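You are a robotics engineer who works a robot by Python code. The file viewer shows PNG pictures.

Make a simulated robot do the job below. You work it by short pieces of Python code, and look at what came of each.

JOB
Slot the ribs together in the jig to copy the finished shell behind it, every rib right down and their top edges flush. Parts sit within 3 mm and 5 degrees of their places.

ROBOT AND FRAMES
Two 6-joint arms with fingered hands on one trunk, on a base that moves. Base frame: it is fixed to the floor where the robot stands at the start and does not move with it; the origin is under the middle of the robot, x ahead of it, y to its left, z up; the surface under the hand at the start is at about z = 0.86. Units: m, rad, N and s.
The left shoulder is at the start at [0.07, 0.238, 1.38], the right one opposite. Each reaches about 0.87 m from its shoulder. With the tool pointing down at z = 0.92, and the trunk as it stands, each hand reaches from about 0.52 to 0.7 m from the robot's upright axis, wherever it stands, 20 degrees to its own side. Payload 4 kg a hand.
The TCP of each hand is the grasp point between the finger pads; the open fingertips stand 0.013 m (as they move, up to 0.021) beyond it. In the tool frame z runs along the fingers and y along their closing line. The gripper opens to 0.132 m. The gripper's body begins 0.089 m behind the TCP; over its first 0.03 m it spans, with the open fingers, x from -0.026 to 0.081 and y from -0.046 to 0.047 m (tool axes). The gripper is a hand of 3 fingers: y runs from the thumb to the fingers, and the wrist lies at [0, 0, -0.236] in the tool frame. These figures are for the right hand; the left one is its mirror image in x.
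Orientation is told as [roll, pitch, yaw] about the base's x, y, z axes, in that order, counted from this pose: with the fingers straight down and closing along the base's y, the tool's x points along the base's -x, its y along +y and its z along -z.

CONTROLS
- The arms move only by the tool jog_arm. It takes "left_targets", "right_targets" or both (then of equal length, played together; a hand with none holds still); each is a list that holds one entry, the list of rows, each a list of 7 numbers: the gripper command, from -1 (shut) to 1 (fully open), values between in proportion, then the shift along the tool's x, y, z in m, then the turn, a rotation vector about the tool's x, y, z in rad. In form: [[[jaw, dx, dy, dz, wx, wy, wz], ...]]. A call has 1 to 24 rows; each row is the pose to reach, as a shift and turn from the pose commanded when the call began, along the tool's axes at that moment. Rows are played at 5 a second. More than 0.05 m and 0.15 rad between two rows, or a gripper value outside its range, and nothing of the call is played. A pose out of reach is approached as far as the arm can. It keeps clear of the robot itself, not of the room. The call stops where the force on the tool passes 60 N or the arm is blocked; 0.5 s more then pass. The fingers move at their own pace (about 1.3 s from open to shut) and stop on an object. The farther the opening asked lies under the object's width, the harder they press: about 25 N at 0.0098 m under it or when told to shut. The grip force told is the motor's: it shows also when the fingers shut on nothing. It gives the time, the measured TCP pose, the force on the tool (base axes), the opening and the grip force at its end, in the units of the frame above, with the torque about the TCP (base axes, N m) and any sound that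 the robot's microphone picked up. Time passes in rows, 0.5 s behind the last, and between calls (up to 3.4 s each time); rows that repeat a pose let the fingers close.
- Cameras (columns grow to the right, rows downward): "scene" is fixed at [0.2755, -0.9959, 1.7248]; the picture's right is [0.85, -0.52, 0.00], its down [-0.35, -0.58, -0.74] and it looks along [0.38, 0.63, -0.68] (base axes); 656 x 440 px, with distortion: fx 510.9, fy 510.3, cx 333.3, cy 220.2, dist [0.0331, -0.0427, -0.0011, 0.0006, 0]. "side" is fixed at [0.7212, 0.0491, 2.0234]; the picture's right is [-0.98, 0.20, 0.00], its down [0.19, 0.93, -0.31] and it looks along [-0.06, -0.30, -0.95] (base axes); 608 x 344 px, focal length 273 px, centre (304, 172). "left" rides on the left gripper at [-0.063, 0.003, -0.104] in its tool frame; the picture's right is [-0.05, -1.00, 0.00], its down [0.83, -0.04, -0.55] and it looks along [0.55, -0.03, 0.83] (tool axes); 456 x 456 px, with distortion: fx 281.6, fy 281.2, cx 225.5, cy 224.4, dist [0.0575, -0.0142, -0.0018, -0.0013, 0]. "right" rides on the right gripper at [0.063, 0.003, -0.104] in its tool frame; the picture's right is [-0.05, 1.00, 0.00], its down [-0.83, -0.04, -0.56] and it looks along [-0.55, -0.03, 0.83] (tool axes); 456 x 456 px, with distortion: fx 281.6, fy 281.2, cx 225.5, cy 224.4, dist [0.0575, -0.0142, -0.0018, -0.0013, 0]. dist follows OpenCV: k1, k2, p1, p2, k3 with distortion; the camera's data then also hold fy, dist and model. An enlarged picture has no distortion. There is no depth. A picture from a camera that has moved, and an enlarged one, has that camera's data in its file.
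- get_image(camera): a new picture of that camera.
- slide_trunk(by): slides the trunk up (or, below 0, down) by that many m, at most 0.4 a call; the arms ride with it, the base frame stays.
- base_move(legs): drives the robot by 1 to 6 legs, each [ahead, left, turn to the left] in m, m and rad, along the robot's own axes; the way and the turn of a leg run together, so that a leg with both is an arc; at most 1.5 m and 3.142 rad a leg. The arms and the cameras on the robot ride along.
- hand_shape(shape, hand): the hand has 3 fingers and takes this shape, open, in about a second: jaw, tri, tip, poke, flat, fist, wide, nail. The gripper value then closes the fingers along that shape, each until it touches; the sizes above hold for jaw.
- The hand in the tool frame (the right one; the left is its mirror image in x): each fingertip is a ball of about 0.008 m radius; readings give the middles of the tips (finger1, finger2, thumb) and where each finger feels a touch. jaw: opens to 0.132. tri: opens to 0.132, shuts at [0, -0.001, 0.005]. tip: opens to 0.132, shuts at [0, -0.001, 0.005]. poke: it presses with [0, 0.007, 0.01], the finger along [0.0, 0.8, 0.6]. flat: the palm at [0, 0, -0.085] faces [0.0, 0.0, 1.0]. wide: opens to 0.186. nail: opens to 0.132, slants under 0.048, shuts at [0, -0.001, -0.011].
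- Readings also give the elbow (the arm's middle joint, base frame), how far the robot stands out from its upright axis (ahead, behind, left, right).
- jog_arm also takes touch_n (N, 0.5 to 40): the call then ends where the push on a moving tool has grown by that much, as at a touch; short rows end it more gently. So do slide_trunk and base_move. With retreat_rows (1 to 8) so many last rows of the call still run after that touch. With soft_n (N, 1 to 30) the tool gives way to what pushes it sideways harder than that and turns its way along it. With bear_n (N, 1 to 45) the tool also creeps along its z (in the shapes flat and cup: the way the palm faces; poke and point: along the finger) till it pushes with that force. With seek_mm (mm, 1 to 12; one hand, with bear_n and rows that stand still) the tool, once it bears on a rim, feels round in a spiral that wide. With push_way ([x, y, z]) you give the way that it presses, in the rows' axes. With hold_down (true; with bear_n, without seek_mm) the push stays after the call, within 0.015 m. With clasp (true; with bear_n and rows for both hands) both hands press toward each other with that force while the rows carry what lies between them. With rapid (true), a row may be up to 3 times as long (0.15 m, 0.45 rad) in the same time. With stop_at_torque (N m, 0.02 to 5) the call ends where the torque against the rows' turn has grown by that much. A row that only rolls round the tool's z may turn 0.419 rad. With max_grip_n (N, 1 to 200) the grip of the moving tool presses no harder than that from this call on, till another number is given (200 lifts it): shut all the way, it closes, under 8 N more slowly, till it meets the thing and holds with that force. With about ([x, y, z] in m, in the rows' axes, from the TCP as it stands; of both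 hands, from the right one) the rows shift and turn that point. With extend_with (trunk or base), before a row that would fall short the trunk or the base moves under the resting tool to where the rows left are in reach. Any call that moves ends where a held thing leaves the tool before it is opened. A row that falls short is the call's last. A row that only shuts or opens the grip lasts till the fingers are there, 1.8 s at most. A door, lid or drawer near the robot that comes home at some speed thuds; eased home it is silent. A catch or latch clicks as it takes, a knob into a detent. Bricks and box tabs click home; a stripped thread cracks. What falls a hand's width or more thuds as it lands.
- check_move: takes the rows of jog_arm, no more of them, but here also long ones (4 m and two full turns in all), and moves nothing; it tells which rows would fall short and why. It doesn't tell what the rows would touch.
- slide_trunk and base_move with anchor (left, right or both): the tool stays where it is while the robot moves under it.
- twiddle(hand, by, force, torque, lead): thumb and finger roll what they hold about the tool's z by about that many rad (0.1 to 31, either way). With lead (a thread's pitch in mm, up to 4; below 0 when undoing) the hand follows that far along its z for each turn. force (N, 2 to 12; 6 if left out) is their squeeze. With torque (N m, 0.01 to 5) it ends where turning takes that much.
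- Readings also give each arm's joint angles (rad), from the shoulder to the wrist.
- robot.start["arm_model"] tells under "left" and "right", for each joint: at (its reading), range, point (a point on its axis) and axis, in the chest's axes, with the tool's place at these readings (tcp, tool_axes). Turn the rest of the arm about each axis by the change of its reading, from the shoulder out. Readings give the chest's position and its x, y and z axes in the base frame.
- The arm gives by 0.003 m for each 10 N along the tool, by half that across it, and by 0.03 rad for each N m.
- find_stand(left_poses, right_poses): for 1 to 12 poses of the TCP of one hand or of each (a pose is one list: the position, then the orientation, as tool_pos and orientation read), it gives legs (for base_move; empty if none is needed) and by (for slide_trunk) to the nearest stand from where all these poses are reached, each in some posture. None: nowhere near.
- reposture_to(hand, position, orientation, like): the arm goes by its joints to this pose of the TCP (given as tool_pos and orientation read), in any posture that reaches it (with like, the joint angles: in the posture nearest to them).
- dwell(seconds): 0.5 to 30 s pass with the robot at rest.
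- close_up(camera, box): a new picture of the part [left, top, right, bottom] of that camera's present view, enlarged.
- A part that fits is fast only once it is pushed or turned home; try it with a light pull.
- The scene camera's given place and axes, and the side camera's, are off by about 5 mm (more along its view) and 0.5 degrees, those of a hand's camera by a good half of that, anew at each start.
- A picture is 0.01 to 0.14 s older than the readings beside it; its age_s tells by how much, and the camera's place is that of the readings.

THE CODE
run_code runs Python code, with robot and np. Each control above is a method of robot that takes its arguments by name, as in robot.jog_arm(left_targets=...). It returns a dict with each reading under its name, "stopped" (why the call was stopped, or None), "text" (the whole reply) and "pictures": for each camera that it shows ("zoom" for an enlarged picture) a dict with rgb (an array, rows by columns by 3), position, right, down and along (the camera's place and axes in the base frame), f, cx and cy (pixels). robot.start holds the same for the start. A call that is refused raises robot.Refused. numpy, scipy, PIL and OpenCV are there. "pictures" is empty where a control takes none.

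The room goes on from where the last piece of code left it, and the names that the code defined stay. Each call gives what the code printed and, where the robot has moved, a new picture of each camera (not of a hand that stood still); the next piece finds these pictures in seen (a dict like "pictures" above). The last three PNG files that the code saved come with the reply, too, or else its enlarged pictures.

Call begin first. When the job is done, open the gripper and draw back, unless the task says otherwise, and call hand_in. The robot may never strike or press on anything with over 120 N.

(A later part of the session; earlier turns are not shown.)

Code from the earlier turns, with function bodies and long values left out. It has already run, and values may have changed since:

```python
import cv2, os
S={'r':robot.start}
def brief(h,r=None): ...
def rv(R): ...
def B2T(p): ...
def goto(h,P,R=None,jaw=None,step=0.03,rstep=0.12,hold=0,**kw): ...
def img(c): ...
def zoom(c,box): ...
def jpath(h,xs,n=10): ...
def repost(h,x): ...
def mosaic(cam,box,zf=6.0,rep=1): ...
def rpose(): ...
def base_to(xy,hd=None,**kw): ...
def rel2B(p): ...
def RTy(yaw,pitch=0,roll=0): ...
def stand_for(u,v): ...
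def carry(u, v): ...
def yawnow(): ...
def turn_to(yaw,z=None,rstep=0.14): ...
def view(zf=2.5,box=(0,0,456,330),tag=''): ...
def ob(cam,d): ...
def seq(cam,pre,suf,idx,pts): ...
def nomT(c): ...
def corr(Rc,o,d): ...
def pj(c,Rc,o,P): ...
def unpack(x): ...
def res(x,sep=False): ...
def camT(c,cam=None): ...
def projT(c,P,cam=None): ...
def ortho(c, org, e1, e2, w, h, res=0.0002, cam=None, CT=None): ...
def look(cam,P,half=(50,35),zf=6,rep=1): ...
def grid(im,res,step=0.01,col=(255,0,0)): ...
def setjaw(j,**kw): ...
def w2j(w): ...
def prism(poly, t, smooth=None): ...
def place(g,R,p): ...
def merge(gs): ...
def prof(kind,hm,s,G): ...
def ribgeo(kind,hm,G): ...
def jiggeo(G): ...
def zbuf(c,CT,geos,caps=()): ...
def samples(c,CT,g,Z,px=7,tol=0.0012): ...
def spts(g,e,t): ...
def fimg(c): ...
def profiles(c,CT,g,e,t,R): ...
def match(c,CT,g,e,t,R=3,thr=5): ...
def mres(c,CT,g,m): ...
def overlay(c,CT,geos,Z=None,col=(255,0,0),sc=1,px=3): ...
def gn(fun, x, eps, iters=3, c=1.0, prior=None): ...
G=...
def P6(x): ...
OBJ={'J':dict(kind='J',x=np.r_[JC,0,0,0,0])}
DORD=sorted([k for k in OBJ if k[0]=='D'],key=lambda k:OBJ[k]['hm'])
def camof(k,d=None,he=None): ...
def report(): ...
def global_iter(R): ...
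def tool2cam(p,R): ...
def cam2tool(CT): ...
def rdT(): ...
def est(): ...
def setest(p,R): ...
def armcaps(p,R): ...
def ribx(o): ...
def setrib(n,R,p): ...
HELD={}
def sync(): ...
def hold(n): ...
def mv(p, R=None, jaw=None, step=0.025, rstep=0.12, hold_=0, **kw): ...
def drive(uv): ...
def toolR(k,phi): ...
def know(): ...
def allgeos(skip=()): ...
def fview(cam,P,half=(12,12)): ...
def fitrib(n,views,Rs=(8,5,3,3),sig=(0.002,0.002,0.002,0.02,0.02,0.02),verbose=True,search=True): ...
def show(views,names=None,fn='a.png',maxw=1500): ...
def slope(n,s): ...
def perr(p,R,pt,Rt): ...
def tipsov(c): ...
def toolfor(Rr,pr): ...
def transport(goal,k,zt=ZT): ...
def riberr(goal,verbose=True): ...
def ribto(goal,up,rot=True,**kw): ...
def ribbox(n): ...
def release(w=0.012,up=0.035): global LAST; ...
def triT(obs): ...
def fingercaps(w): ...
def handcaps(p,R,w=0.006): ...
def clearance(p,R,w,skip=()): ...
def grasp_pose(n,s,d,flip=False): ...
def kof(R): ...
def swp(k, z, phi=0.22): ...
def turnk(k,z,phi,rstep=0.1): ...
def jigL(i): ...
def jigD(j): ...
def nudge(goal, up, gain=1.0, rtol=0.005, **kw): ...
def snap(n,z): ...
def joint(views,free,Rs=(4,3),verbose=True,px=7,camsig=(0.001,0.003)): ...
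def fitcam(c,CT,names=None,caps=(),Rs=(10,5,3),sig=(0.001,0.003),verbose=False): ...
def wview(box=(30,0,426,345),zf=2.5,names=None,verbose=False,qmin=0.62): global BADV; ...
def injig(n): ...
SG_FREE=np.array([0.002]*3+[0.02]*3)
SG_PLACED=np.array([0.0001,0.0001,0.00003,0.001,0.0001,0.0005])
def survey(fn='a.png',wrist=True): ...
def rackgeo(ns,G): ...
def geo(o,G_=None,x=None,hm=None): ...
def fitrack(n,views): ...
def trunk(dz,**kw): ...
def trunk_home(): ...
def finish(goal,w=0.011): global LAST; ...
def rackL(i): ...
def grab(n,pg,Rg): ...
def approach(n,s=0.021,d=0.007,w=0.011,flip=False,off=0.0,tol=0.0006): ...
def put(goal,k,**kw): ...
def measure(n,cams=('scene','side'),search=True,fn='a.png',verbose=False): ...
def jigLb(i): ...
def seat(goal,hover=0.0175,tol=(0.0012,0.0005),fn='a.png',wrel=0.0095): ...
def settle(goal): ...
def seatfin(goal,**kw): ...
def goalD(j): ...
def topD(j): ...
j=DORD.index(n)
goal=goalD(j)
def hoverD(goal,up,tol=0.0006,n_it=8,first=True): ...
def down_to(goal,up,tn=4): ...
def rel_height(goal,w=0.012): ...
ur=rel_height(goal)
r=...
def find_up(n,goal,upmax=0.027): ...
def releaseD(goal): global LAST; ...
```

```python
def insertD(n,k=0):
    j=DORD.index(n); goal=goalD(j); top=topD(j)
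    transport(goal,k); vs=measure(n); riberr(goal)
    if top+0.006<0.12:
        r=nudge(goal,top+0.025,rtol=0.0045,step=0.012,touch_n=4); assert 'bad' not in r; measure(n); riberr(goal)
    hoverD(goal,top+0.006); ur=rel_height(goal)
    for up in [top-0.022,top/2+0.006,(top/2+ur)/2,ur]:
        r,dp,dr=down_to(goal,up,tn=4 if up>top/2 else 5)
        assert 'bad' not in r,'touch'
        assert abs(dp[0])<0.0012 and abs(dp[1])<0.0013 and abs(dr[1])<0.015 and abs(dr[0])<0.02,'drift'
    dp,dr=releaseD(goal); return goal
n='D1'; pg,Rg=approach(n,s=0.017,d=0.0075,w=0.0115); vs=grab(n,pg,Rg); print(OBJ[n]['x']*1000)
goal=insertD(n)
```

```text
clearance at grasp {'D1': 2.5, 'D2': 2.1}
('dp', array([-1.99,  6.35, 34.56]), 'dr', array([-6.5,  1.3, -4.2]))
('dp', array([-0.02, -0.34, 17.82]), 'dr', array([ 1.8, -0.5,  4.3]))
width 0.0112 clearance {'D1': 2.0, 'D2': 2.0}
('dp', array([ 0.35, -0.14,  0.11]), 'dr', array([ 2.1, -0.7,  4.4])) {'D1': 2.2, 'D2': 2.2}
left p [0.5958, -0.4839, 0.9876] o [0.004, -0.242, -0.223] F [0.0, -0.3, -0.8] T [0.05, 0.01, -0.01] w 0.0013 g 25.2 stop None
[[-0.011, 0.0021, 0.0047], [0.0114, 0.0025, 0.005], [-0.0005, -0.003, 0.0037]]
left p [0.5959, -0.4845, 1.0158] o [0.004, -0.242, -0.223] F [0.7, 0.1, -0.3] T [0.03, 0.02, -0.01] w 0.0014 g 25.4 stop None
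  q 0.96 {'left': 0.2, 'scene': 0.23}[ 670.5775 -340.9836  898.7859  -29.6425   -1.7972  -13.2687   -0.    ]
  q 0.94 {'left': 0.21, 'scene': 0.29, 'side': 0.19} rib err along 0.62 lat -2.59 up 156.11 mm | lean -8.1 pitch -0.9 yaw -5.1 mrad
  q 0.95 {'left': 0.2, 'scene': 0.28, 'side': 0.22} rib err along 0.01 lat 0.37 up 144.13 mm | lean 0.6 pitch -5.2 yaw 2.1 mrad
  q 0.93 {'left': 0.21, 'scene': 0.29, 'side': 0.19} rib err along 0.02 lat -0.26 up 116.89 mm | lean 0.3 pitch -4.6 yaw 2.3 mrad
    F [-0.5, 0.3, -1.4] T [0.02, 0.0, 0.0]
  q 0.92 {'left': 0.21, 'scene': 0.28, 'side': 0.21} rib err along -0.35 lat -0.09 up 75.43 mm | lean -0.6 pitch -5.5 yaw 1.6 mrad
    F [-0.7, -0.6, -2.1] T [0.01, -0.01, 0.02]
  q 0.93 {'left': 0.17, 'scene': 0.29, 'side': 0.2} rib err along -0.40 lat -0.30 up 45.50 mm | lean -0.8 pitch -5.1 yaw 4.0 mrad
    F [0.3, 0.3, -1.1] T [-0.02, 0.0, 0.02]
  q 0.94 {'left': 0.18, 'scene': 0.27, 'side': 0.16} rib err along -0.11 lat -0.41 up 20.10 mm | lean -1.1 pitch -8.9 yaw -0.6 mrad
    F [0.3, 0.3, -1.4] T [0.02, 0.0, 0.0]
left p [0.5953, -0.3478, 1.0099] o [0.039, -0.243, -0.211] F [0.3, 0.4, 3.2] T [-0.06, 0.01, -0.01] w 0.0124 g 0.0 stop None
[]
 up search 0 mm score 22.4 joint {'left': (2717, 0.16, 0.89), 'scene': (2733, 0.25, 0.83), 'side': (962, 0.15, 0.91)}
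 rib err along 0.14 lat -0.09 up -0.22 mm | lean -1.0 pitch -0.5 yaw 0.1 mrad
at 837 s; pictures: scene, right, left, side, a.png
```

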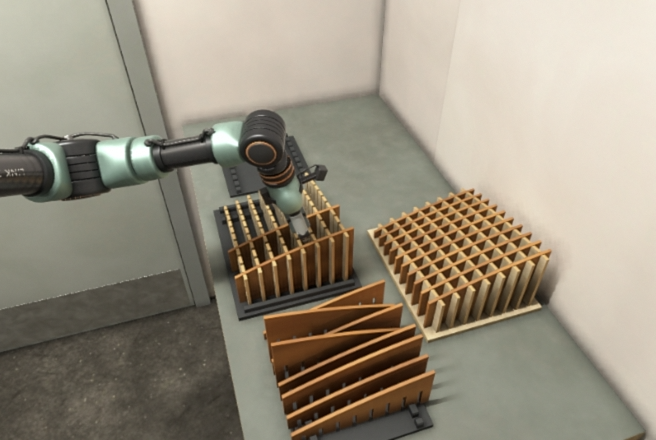

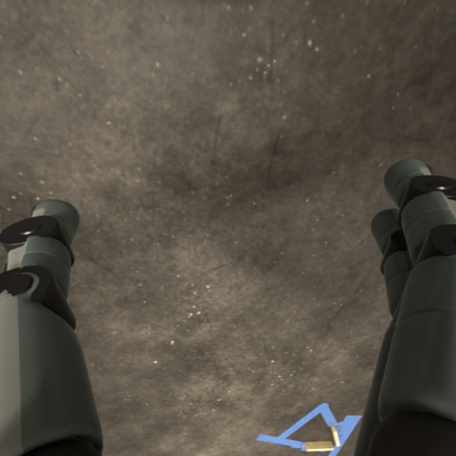

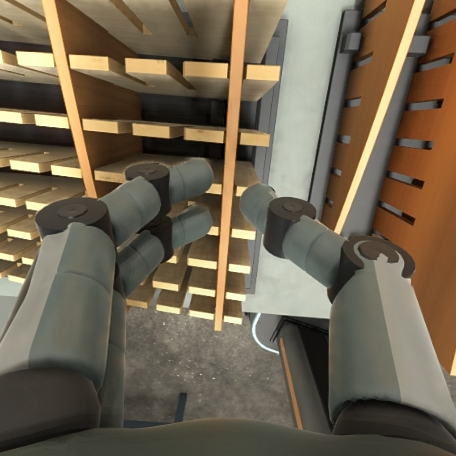

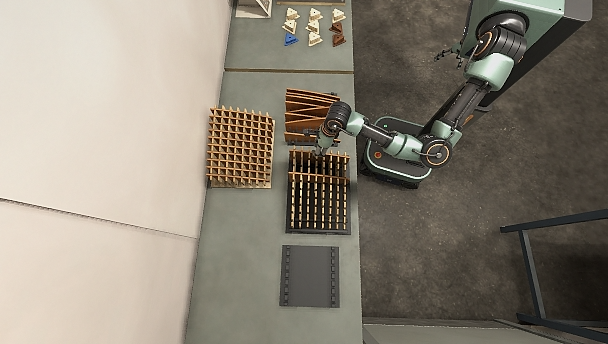

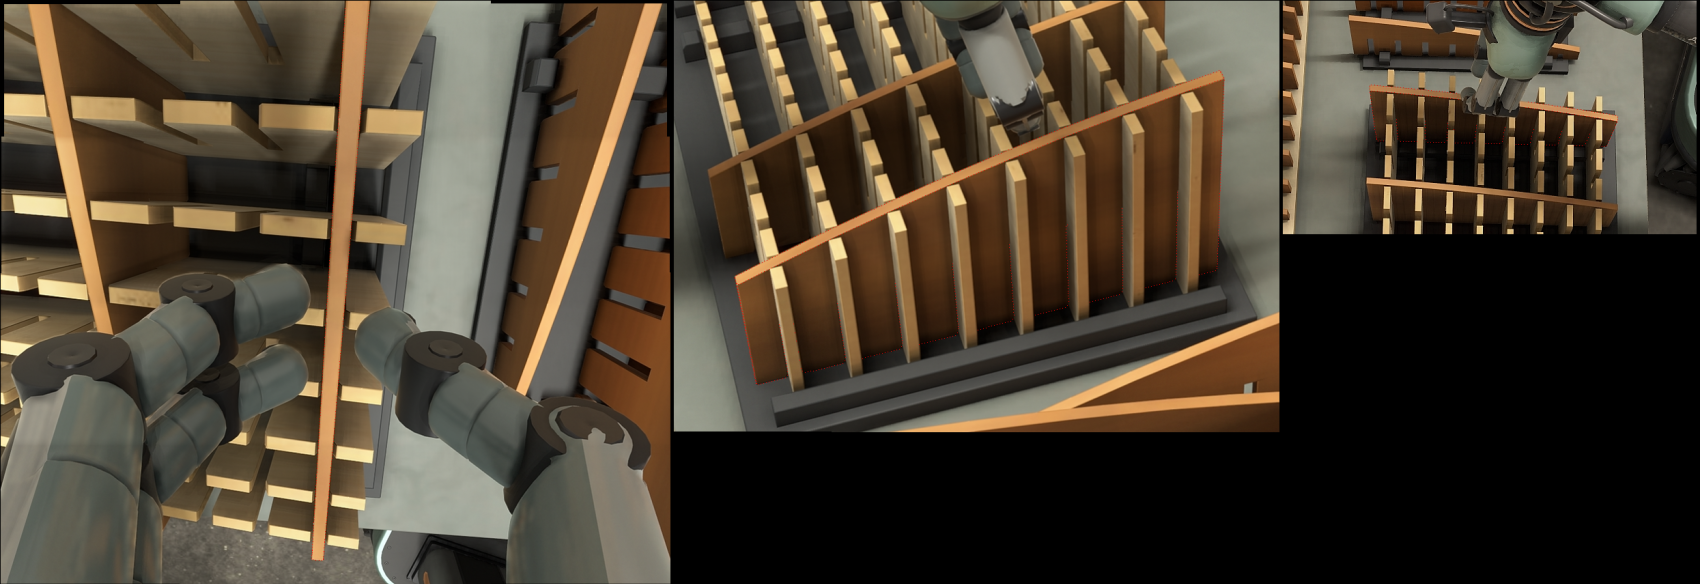

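```python
def rel_height(goal,w=0.012):
    n=HELD['n']
    for up in np.arange(0.008,0.035,0.0005):
        cl=clearance(*toolfor(goal[0],goal[1]+[0,0,up]),w,skip=[n])
        if min(list(cl.values())+[9])>3.3: return up
def grab(n,pg,Rg):
    dz=est()[0][2]-pg[2]
    r=trunk(-dz,touch_n=3); assert 'bad' not in r
    c=wview(); print(perr(*est(),pg,Rg),clearance(*est(),S['r']['left_width']))
    e=est()[0]-pg
    if abs(e[2])>0.0008: trunk(-e[2],touch_n=3)
    r=setjaw(-1); brief('left'); print(r.get('left_touch'))
    assert r['left_finger_force']>15 and len(r['left_touch'])>=3
    hold(n); trunk_home()
    r=mv(est()[0]+[0,0,0.012],None,step=0.006); brief('left'); assert 'bad' not in r
    return measure(n,cams=('scene',))
n='D2'; pg,Rg=approach(n,s=0.015,d=0.0075,w=0.012); vs=grab(n,pg,Rg); print(OBJ[n]['x']*1000)
goal=insertD(n)
```

```text
clearance at grasp {'D2': 2.8}
('dp', array([-0.19,  2.  , 35.53]), 'dr', array([4.8, 2.9, 0.3]))
('dp', array([-0.15, -0.12, 18.12]), 'dr', array([-6.3, -1.6,  0.5]))
width 0.0121 clearance {'D2': 3.0}
('dp', array([ 0.13,  0.2 , -0.45]), 'dr', array([-6. , -1.7,  0.7])) {'D2': 2.7}
left p [0.5577, -0.5018, 0.9808] o [0.007, -0.24, 2.915] F [0.1, -0.6, 0.6] T [-0.02, 0.01, 0.02] w 0.0026 g 24.8 stop None
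[[-0.0119, 0.0025, 0.0046], [0.0107, 0.0026, 0.0051], [-0.0003, -0.0028, 0.0027]]
left p [0.5569, -0.5019, 1.0126] o [0.006, -0.24, 2.915] F [-0.3, -0.5, -1.8] T [-0.02, 0.01, 0.02] w 0.0028 g 25.2 stop None
  q 0.95 {'left': 0.21, 'scene': 0.22}[ 671.7051 -358.6125  900.7479   46.3072    2.4919  -11.7406 3141.5927]
  q 0.94 {'left': 0.21, 'scene': 0.28, 'side': 0.16} rib err along 2.60 lat -1.64 up 154.86 mm | lean -1.0 pitch -6.0 yaw -7.5 mrad
  q 0.89 {'left': 0.21, 'scene': 0.3, 'side': 0.15} rib err along 0.19 lat -0.78 up 140.11 mm | lean -1.1 pitch -5.2 yaw 4.7 mrad
  q 0.89 {'left': 0.21, 'scene': 0.28, 'side': 0.16} rib err along 0.11 lat -0.68 up 112.38 mm | lean -1.0 pitch -5.0 yaw 5.2 mrad
    F [0.6, 0.6, -0.9] T [-0.02, 0.02, -0.01]
  q 0.89 {'left': 0.2, 'scene': 0.28, 'side': 0.17} rib err along -0.17 lat 0.05 up 73.66 mm | lean 4.2 pitch -5.2 yaw 6.8 mrad
    F [0.1, -0.3, -1.4] T [-0.01, -0.01, 0.01]
  q 0.90 {'left': 0.18, 'scene': 0.27, 'side': 0.16} rib err along -0.15 lat 1.16 up 44.76 mm | lean 20.6 pitch -6.7 yaw 5.3 mrad
    F [-0.2, 0.4, -1.5] T [0.01, -0.01, 0.01]
Traceback (most recent call last):
  File "code70", line 19, in <module>
    goal=insertD(n)
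  File "code69", line 11, in insertD
    assert abs(dp[0])<0.0012 and abs(dp[1])<0.0013 and abs(dr[1])<0.015 and abs(dr[0])<0.02,'drift'
           ^^^^^^^^^^^^^^^^^^^^^^^^^^^^^^^^^^^^^^^^^^^^^^^^^^^^^^^^^^^^^^^^^^^^^^^^^^^^^^^^
AssertionError: drift
at 891 s; pictures: scene, right, left, side, a.png
```

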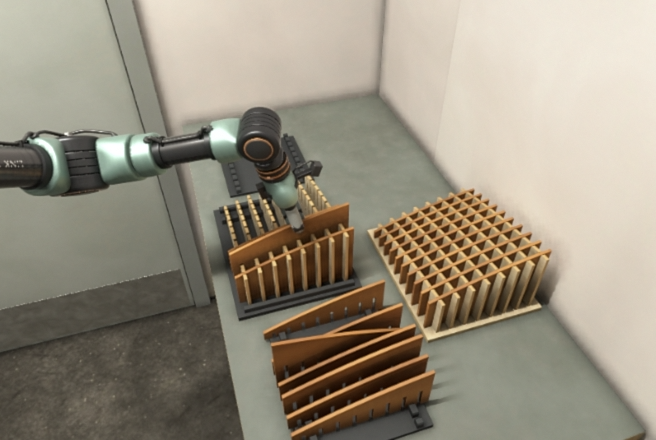

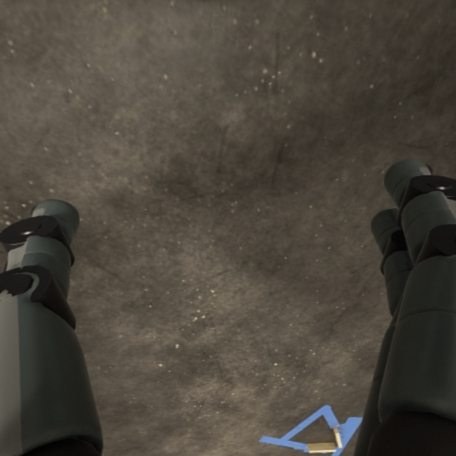

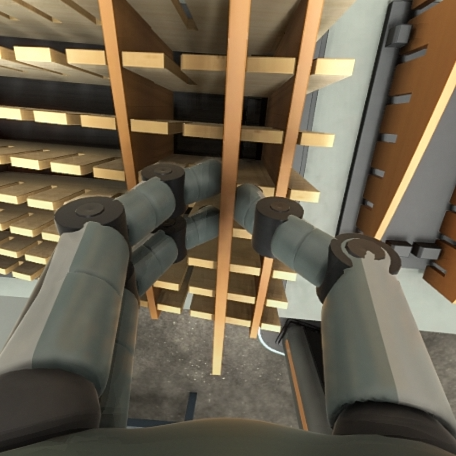

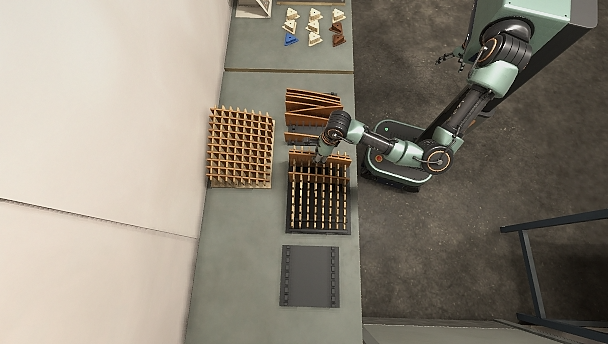

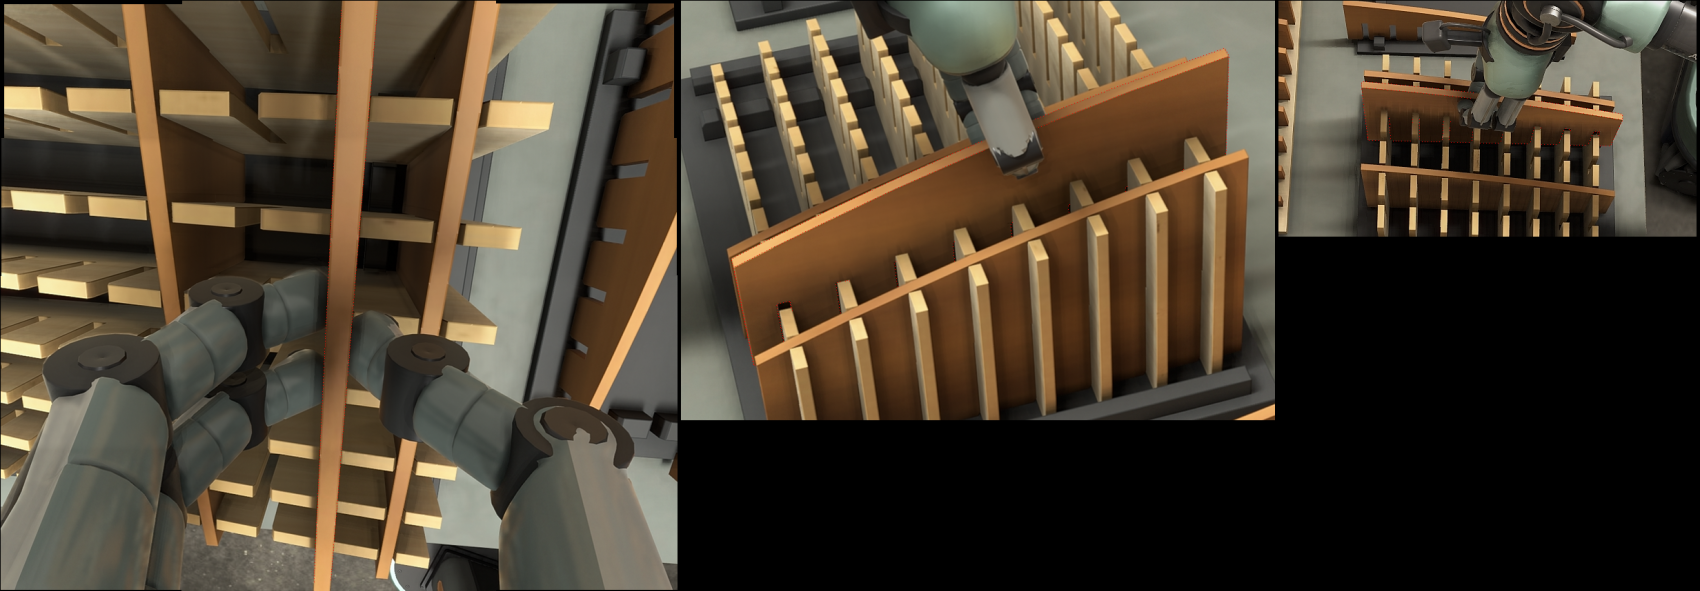

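```python
def griperr(goal):
    n=HELD['n']; Rr,pr=ribx(OBJ[n]); q=np.array([0.015,0,OBJ[n]['hm']]); return (pr+Rr@q-(goal[1]+goal[0]@q))[:2]
def recentre(goal,tol=0.00065):
    for i in range(3):
        e=griperr(goal)
        if np.abs(e).max()<tol: return
        print('   grip off by',(e*1000).round(2)); mv(est()[0]-np.r_[np.where(np.abs(e)>0.0003,e*0.7,0),0],None,touch_n=5); measure(HELD['n']); riberr(goal)
def descendD(goal,j):
    top=topD(j); ur=rel_height(goal); ups=[top-0.022,top/2+0.006,(top/2+ur)/2,ur]
    for up in ups:
        if up>riberr(goal,False)[0][2]-0.003: continue
        recentre(goal); r,dp,dr=down_to(goal,up,tn=4 if up>top/2 else 5)
        assert 'bad' not in r,'touch'
        assert abs(dp[0])<0.0015 and abs(dp[1])<0.0016 and abs(dr[1])<0.018 and abs(dr[0])<0.03,'drift'
    return releaseD(goal)
def insertD(n,k=0):
    j=DORD.index(n); goal=goalD(j); top=topD(j)
    transport(goal,k); vs=measure(n); riberr(goal)
    if top+0.006<0.12:
        r=nudge(goal,top+0.025,rtol=0.0045,step=0.012,touch_n=4); assert 'bad' not in r; measure(n); riberr(goal)
    hoverD(goal,top+0.006); descendD(goal,j); return goal
goal=goalD(8); descendD(goal,8)
```

```text
grip off by [-0.85 -1.01]
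  q 0.92 {'left': 0.18, 'scene': 0.27, 'side': 0.14} rib err along 0.40 lat 0.88 up 44.53 mm | lean 14.4 pitch -4.4 yaw 4.7 mrad
   grip off by [-0.09 -0.67]
  q 0.94 {'left': 0.19, 'scene': 0.26, 'side': 0.15} rib err along 0.35 lat 0.16 up 45.24 mm | lean 0.3 pitch 0.0 yaw 5.1 mrad
  q 0.96 {'left': 0.2, 'scene': 0.28, 'side': 0.16} rib err along 0.20 lat 0.94 up 23.38 mm | lean 3.0 pitch -1.9 yaw 1.1 mrad
    F [0.3, 0.1, -0.7] T [-0.04, 0.02, 0.0]
left p [0.6005, -0.3195, 1.0081] o [0.06, -0.237, -0.22] F [-0.6, -0.8, -0.1] T [0.0, 0.02, 0.02] w 0.0114 g 0.0 stop None
[]
 up search 0 mm score 23.7 joint {'left': (3052, 0.18, 0.88), 'scene': (3123, 0.25, 0.84), 'side': (1083, 0.14, 0.93)}
 rib err along 0.46 lat 0.31 up -0.07 mm | lean -1.6 pitch -0.0 yaw -0.5 mrad
at 898 s; pictures: scene, right, left, side, a.png
```

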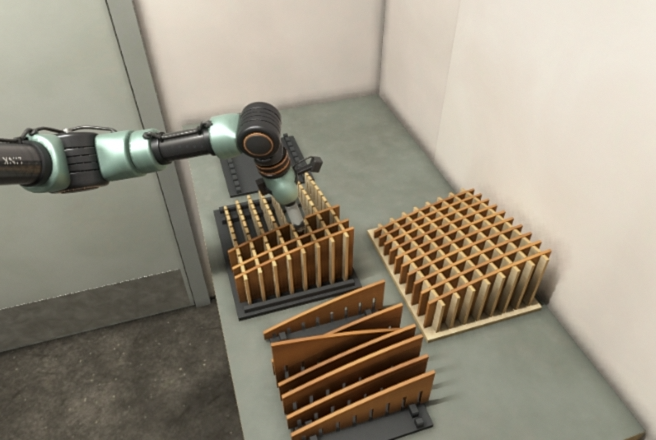

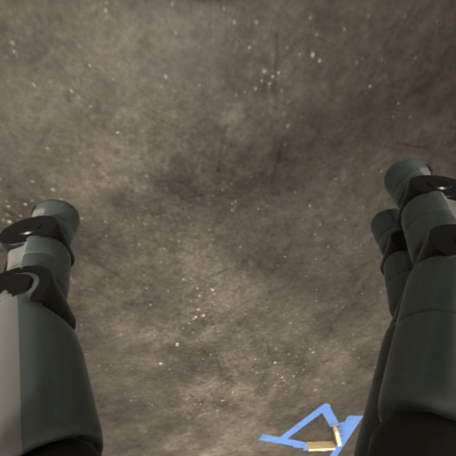

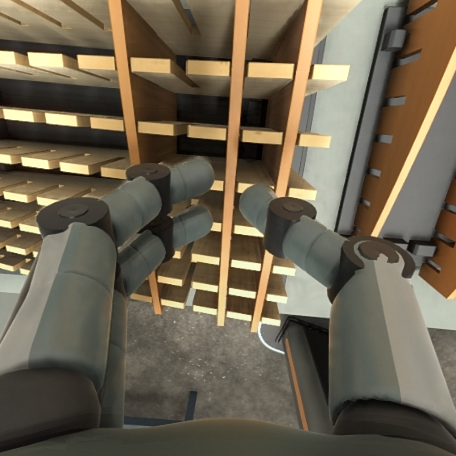

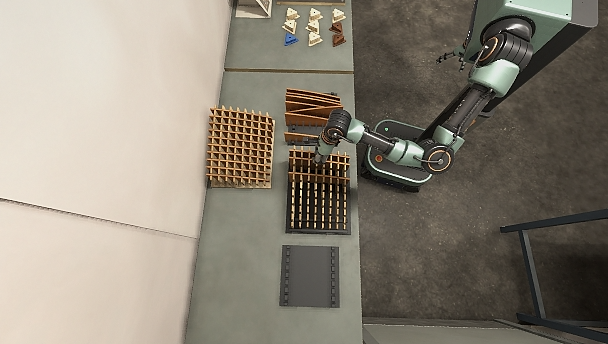

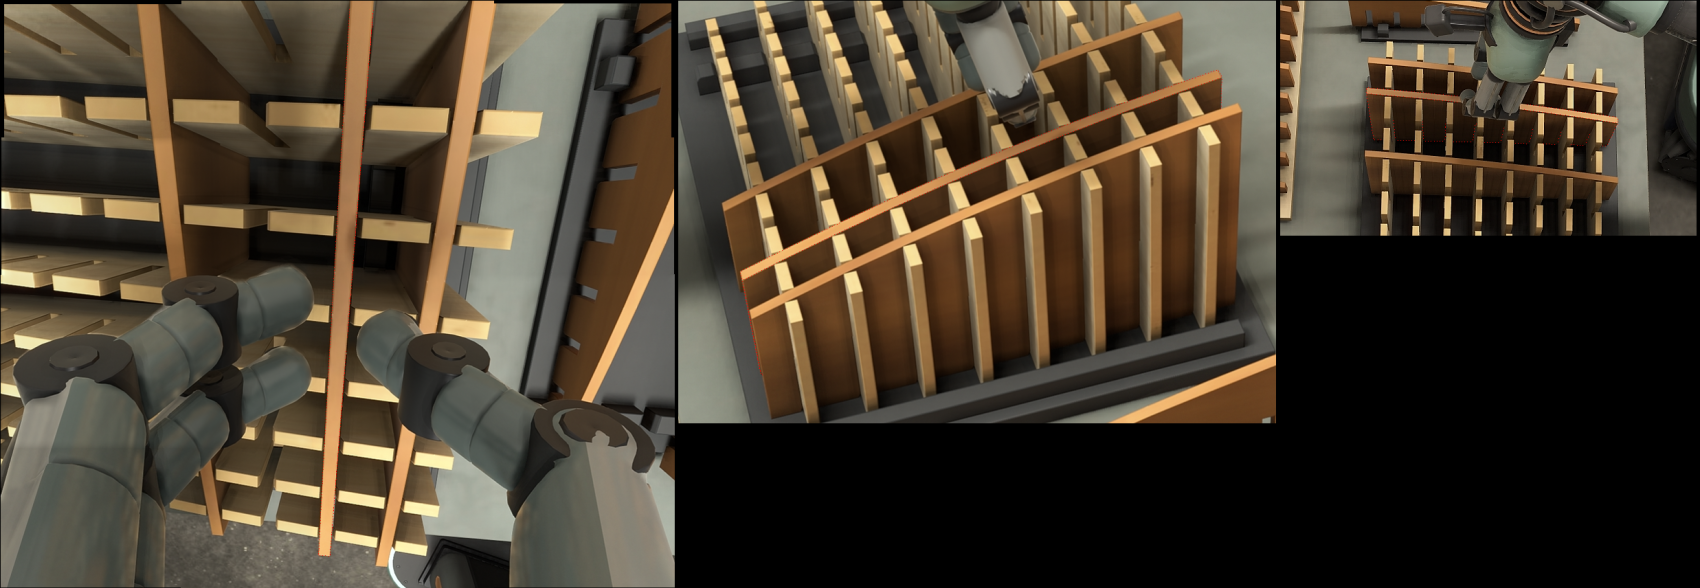

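```python
n='D4'; pg,Rg=approach(n,s=0.015,d=0.0075,w=0.012); vs=grab(n,pg,Rg); print(OBJ[n]['x']*1000)
goal=insertD(n)
```

```text
clearance at grasp {'D4': 2.8, 'D5': 6.4}
('dp', array([-0.35,  0.37, 34.77]), 'dr', array([-2.3,  3. , -0.6]))
('dp', array([ 0.09,  1.82, 18.03]), 'dr', array([ 4. ,  0.8, -0.2]))
('dp', array([-0.13,  0.25, 17.17]), 'dr', array([ 4. ,  1. , -0.1]))
width 0.0122 clearance {'D4': 2.6, 'D5': 6.5}
('dp', array([-0.35,  0.58,  0.67]), 'dr', array([ 4.2,  0.6, -0. ])) {'D4': 2.3, 'D5': 7.3}
left p [0.5433, -0.5538, 0.9763] o [-0.003, -0.242, 2.916] F [0.2, 0.3, -0.1] T [0.01, -0.02, 0.04] w 0.0038 g 25.1 stop None
[[-0.0121, 0.0028, 0.0052], [0.0114, 0.0036, 0.0037], [-0.0004, -0.0029, 0.0028]]
left p [0.5447, -0.5545, 1.0071] o [-0.005, -0.24, 2.916] F [0.0, 0.2, -1.0] T [0.02, -0.03, -0.01] w 0.0039 g 25.3 stop None
  q 0.87 {'left': 0.21, 'scene': 0.24}[ 671.1469 -412.8082  898.2174   36.7655    2.6605   -9.0061 3141.5927]
  q 0.92 {'left': 0.18, 'scene': 0.27, 'side': 0.15} rib err along 2.58 lat -3.65 up 155.43 mm | lean -4.3 pitch -6.9 yaw -1.9 mrad
  q 0.93 {'left': 0.18, 'scene': 0.27, 'side': 0.16} rib err along 0.75 lat 0.88 up 135.54 mm | lean -4.2 pitch -6.9 yaw -1.8 mrad
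  q 0.92 {'left': 0.16, 'scene': 0.28, 'side': 0.14} rib err along -0.61 lat -0.52 up 136.45 mm | lean -9.8 pitch 4.7 yaw -1.7 mrad
  q 0.93 {'left': 0.17, 'scene': 0.27, 'side': 0.14} rib err along 0.12 lat -0.24 up 136.24 mm | lean -2.4 pitch 2.4 yaw -1.8 mrad
  q 0.89 {'left': 0.17, 'scene': 0.28, 'side': 0.14} rib err along -0.18 lat -0.33 up 107.55 mm | lean -1.8 pitch 2.4 yaw -1.6 mrad
    F [0.0, 0.1, -0.7] T [-0.01, -0.01, 0.01]
  q 0.87 {'left': 0.15, 'scene': 0.28, 'side': 0.15} rib err along -0.11 lat -0.36 up 70.67 mm | lean 2.4 pitch 1.9 yaw -0.3 mrad
    F [-0.3, 0.0, -1.0] T [0.0, 0.01, -0.02]
  q 0.92 {'left': 0.14, 'scene': 0.27, 'side': 0.15} rib err along -0.03 lat 0.68 up 44.16 mm | lean 11.8 pitch 0.2 yaw 2.5 mrad
    F [0.6, 0.0, -0.6] T [0.01, 0.0, -0.05]
  q 0.90 {'left': 0.12, 'scene': 0.24, 'side': 0.17} rib err along 0.81 lat 3.31 up 22.78 mm | lean 36.8 pitch -1.5 yaw 8.5 mrad
    F [0.2, 0.4, -1.2] T [0.02, 0.0, 0.01]
Traceback (most recent call last):
  File "code72", line 3, in <module>
    goal=insertD(n)
  File "code71", line 22, in insertD
    hoverD(goal,top+0.006); descendD(goal,j); return goal
                            ~~~~~~~~^^^^^^^^
  File "code71", line 15, in descendD
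    assert abs(dp[0])<0.0015 and abs(dp[1])<0.0016 and abs(dr[1])<0.018 and abs(dr[0])<0.03,'drift'
           ^^^^^^^^^^^^^^^^^^^^^^^^^^^^^^^^^^^^^^^^^^^^^^^^^^^^^^^^^^^^^^^^^^^^^^^^^^^^^^^^
AssertionError: drift
at 957 s; pictures: scene, right, left, side, a.png
```

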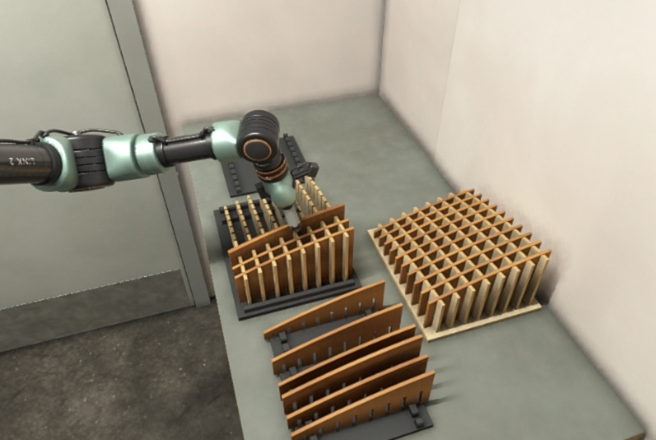

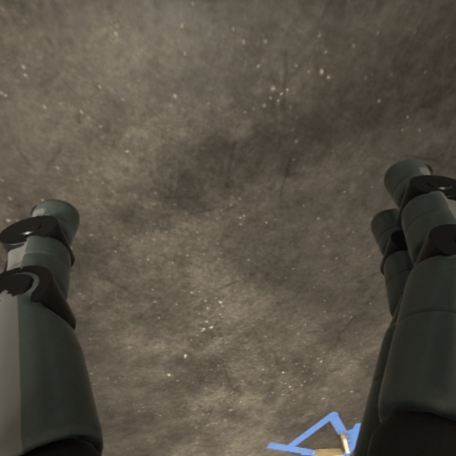

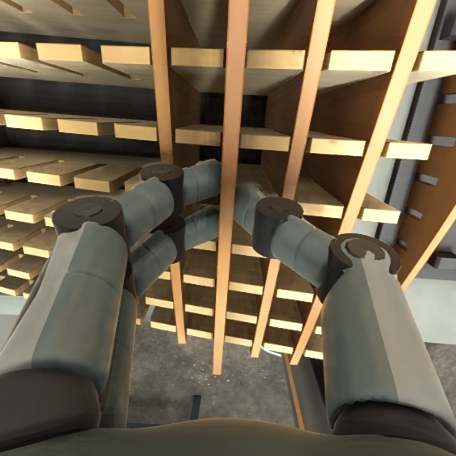

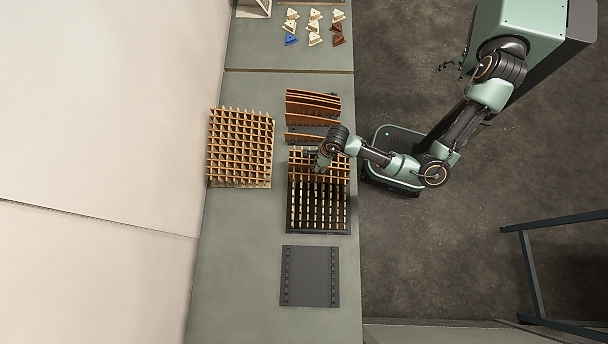

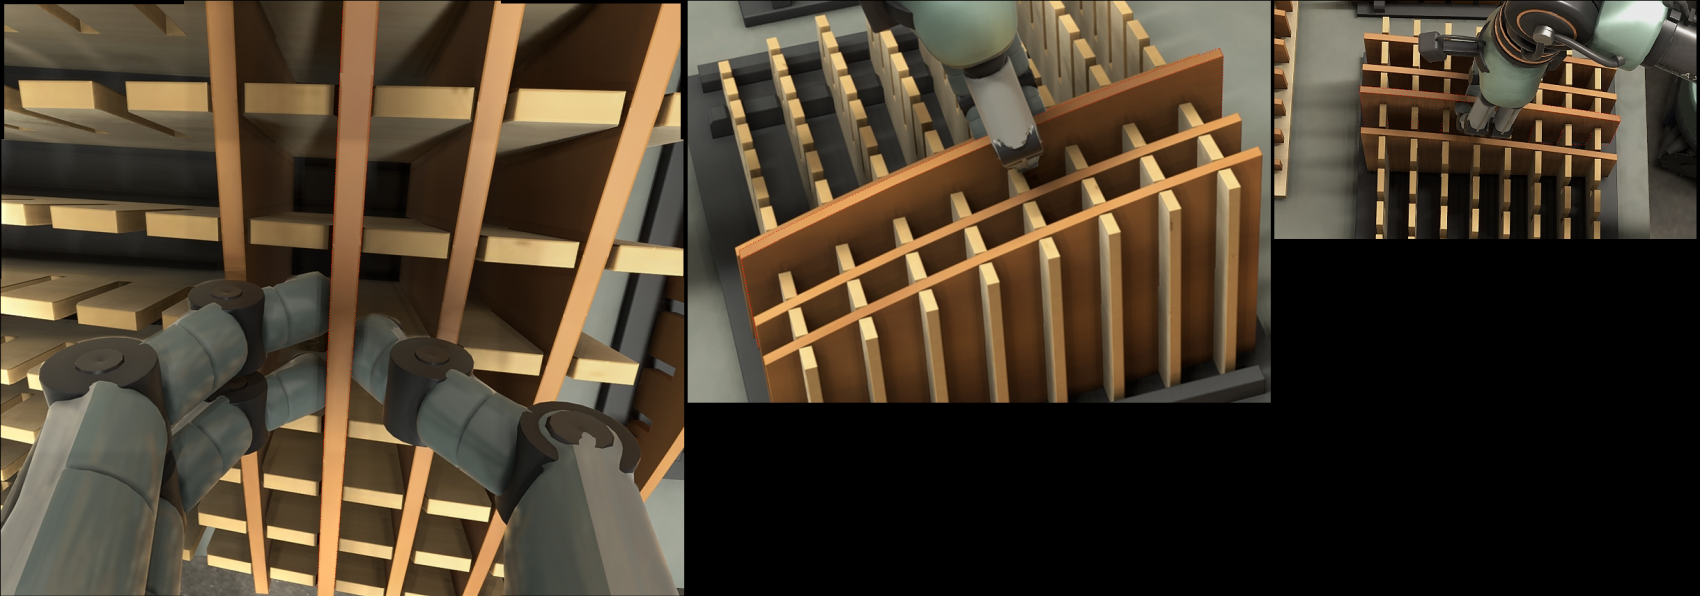

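```python
goal=goalD(7); print(griperr(goal)*1000); releaseD(goal)
```

```text
[ 0.6433 -0.4639]
left p [0.6078, -0.2919, 1.0037] o [0.041, -0.231, -0.221] F [-0.1, -0.7, -1.0] T [-0.01, 0.01, -0.01] w 0.0115 g 0.1 stop None
[]
 up search 0 mm score 24.0 joint {'left': (2980, 0.13, 0.92), 'scene': (3404, 0.27, 0.85), 'side': (1040, 0.12, 0.93)}
 rib err along 0.52 lat 1.99 up -0.21 mm | lean 21.1 pitch -0.8 yaw 4.8 mrad
at 960 s; pictures: scene, right, left, side, a.png
```

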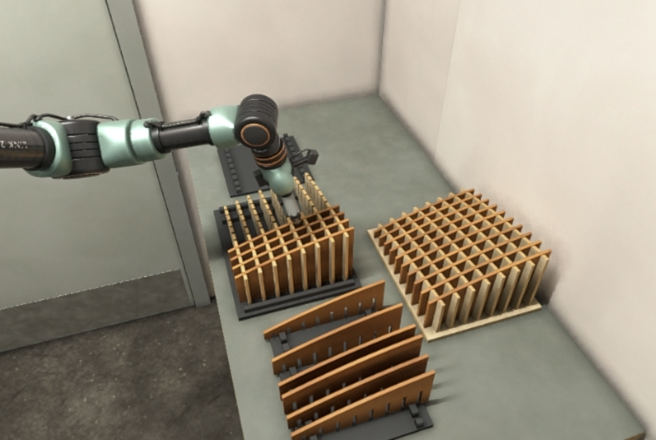

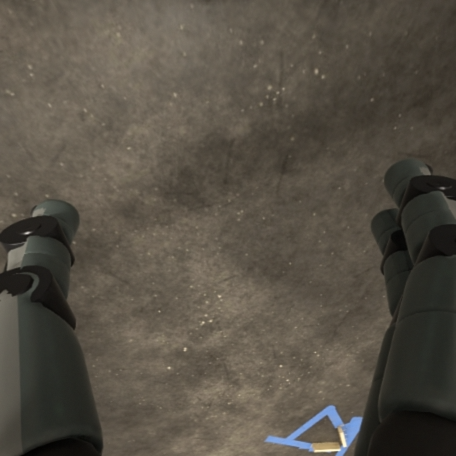

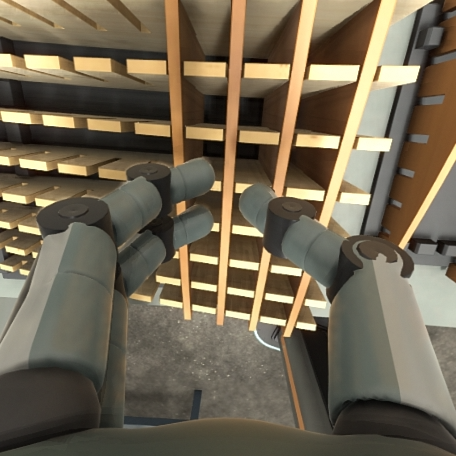

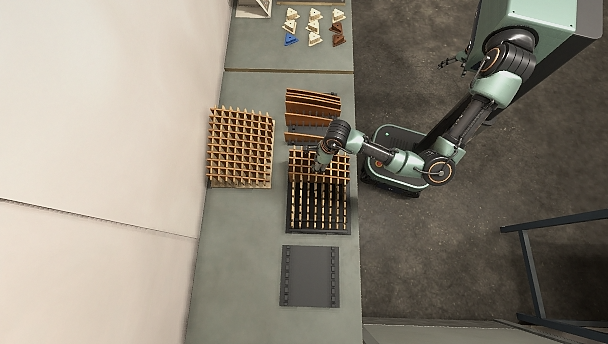

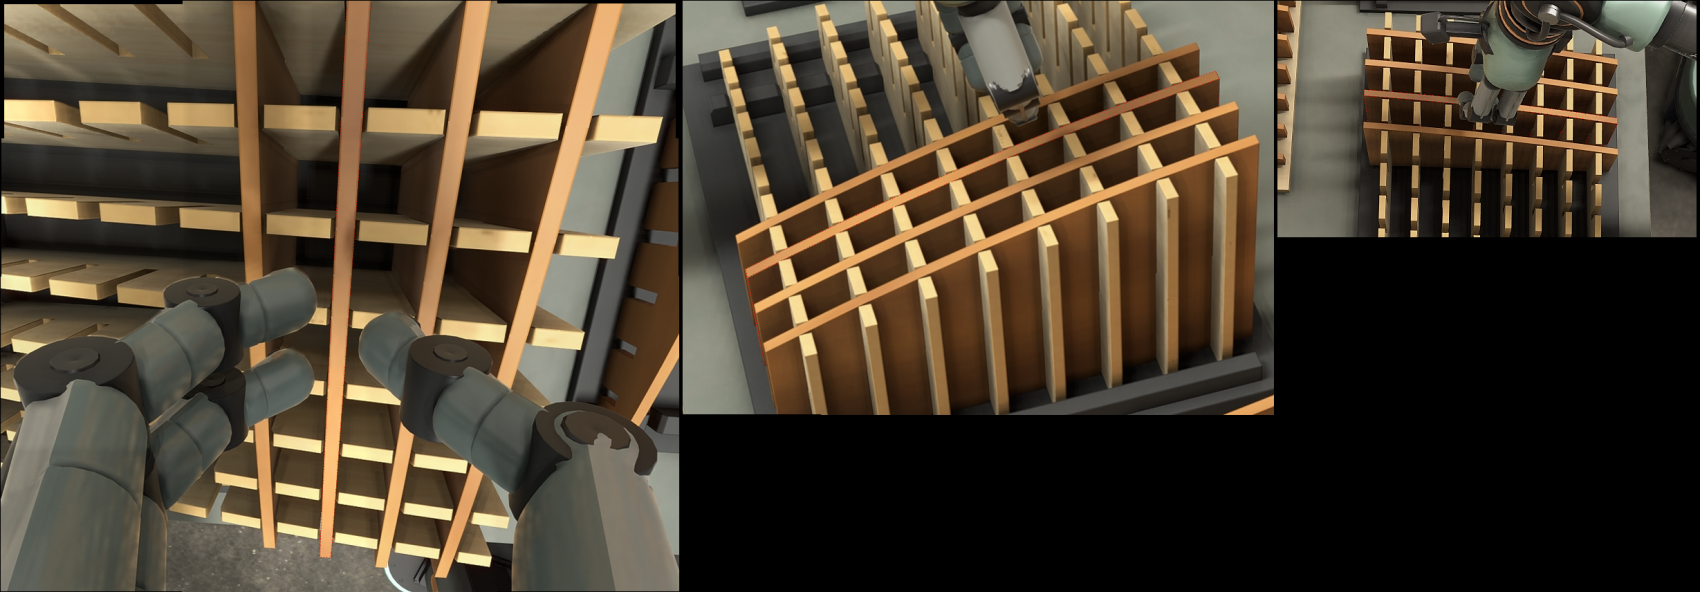

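```python
def unlean(n):
    Rr,pr=ribx(OBJ[n]); hm=OBJ[n]['hm']; a=rv(Rr)[0]; ax=np.array([1,0,G['Da']])
    R=Rr@cv2.Rodrigues(-a*ax)[0]; piv=np.array([0,0,hm]); setrib(n,R,pr+Rr@piv-R@piv)
unlean('D4'); print(OBJ['D4']['x']*1000)
def descendD(goal,j):
    n=HELD['n']; top=topD(j); ur=rel_height(goal); ups=[top-0.022,top/2+0.006,(top/2+ur)/2,ur]
    for up in ups:
        if up>riberr(goal,False)[0][2]-0.003 or up<ur: continue
        if up>ur and up-ur<0.005: continue
        recentre(goal); r,dp,dr=down_to(goal,up,tn=4 if up>top/2 else 5)
        assert 'bad' not in r,'touch'
        assert np.abs(griperr(goal)).max()<0.002 and abs(dr[1])<0.018,'drift'
    dp,dr=releaseD(goal)
    if abs(dr[0])>0.006: unlean(n)
    return dp,dr
n='D3'; pg,Rg=approach(n,s=0.016,d=0.0075,w=0.012); vs=grab(n,pg,Rg); print(OBJ[n]['x']*1000)
goal=insertD(n)
```

```text
[ 641.4355 -146.3512  870.8698    0.0021   -0.7635   -0.2637   -0.    ]
clearance at grasp {'D3': 2.8}
('dp', array([-0.05,  1.46, 34.29]), 'dr', array([-2.2, -1.8,  4.2]))
('dp', array([ 1.28, -0.  , 19.16]), 'dr', array([-2.7, -1.2, -4.7]))
('dp', array([-0.25,  0.11, 18.6 ]), 'dr', array([-2.4, -0.8, -4.6]))
width 0.0115 clearance {'D3': 2.6}
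('dp', array([-0.08,  0.04,  0.2 ]), 'dr', array([-2.4, -1. , -4.5])) {'D3': 2.5}
left p [0.5825, -0.5359, 0.9528] o [-0.002, -0.24, -0.23] F [0.2, 1.5, -0.6] T [0.04, -0.03, -0.01] w 0.0015 g 25.3 stop None
[[-0.0116, 0.0035, 0.005], [0.0108, 0.003, 0.0047], [0.0007, -0.0026, 0.0036]]
left p [0.582, -0.5356, 0.9846] o [-0.002, -0.24, -0.23] F [0.2, 0.5, -1.3] T [-0.04, -0.01, 0.03] w 0.0016 g 25.6 stop None
  q 0.95 {'left': 0.19, 'scene': 0.18}[ 670.6019 -393.91    899.6663  -27.6723    0.0304   -3.4689   -0.    ]
  q 0.93 {'left': 0.16, 'scene': 0.28, 'side': 0.16} rib err along -1.04 lat 3.03 up 154.15 mm | lean -1.7 pitch 1.8 yaw 1.9 mrad
  q 0.92 {'left': 0.17, 'scene': 0.31, 'side': 0.15} rib err along 0.22 lat -1.18 up 131.61 mm | lean -7.6 pitch 1.8 yaw 0.4 mrad
  q 0.94 {'left': 0.16, 'scene': 0.32, 'side': 0.16} rib err along 0.06 lat -0.45 up 111.53 mm | lean -5.4 pitch 1.8 yaw 0.7 mrad
  q 0.89 {'left': 0.2, 'scene': 0.31, 'side': 0.17} rib err along -0.18 lat -0.50 up 83.54 mm | lean -6.0 pitch 1.9 yaw 0.9 mrad
    F [0.5, 0.1, 0.8] T [-0.01, 0.04, 0.05]
  q 0.87 {'left': 0.19, 'scene': 0.31, 'side': 0.19} rib err along -0.16 lat -0.25 up 59.30 mm | lean -5.6 pitch 1.5 yaw 0.9 mrad
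    F [0.6, 0.3, -0.1] T [0.0, 0.03, 0.03]
  q 0.96 {'left': 0.18, 'scene': 0.26, 'side': 0.19} rib err along 0.23 lat -0.55 up 38.61 mm | lean -4.4 pitch 1.6 yaw 0.8 mrad
    F [0.8, -0.5, -0.3] T [0.03, 0.03, 0.02]
  q 0.95 {'left': 0.17, 'scene': 0.3, 'side': 0.19} rib err along -0.04 lat -0.31 up 22.76 mm | lean -2.3 pitch 4.5 yaw 0.7 mrad
    F [-0.1, 0.6, -0.7] T [0.01, -0.01, -0.01]
left p [0.6339, -0.174, 0.9785] o [0.025, -0.238, -0.23] F [0.4, 0.0, 0.8] T [0.03, 0.03, -0.01] w 0.0121 g 0.0 stop None
[]
 up search 0 mm score 23.4 joint {'left': (2821, 0.17, 0.87), 'scene': (2789, 0.29, 0.88), 'side': (776, 0.16, 0.92)}
 rib err along -0.16 lat 0.26 up -0.23 mm | lean 1.0 pitch -0.4 yaw -2.6 mrad
at 1005 s; pictures: scene, right, left, side, a.png
```

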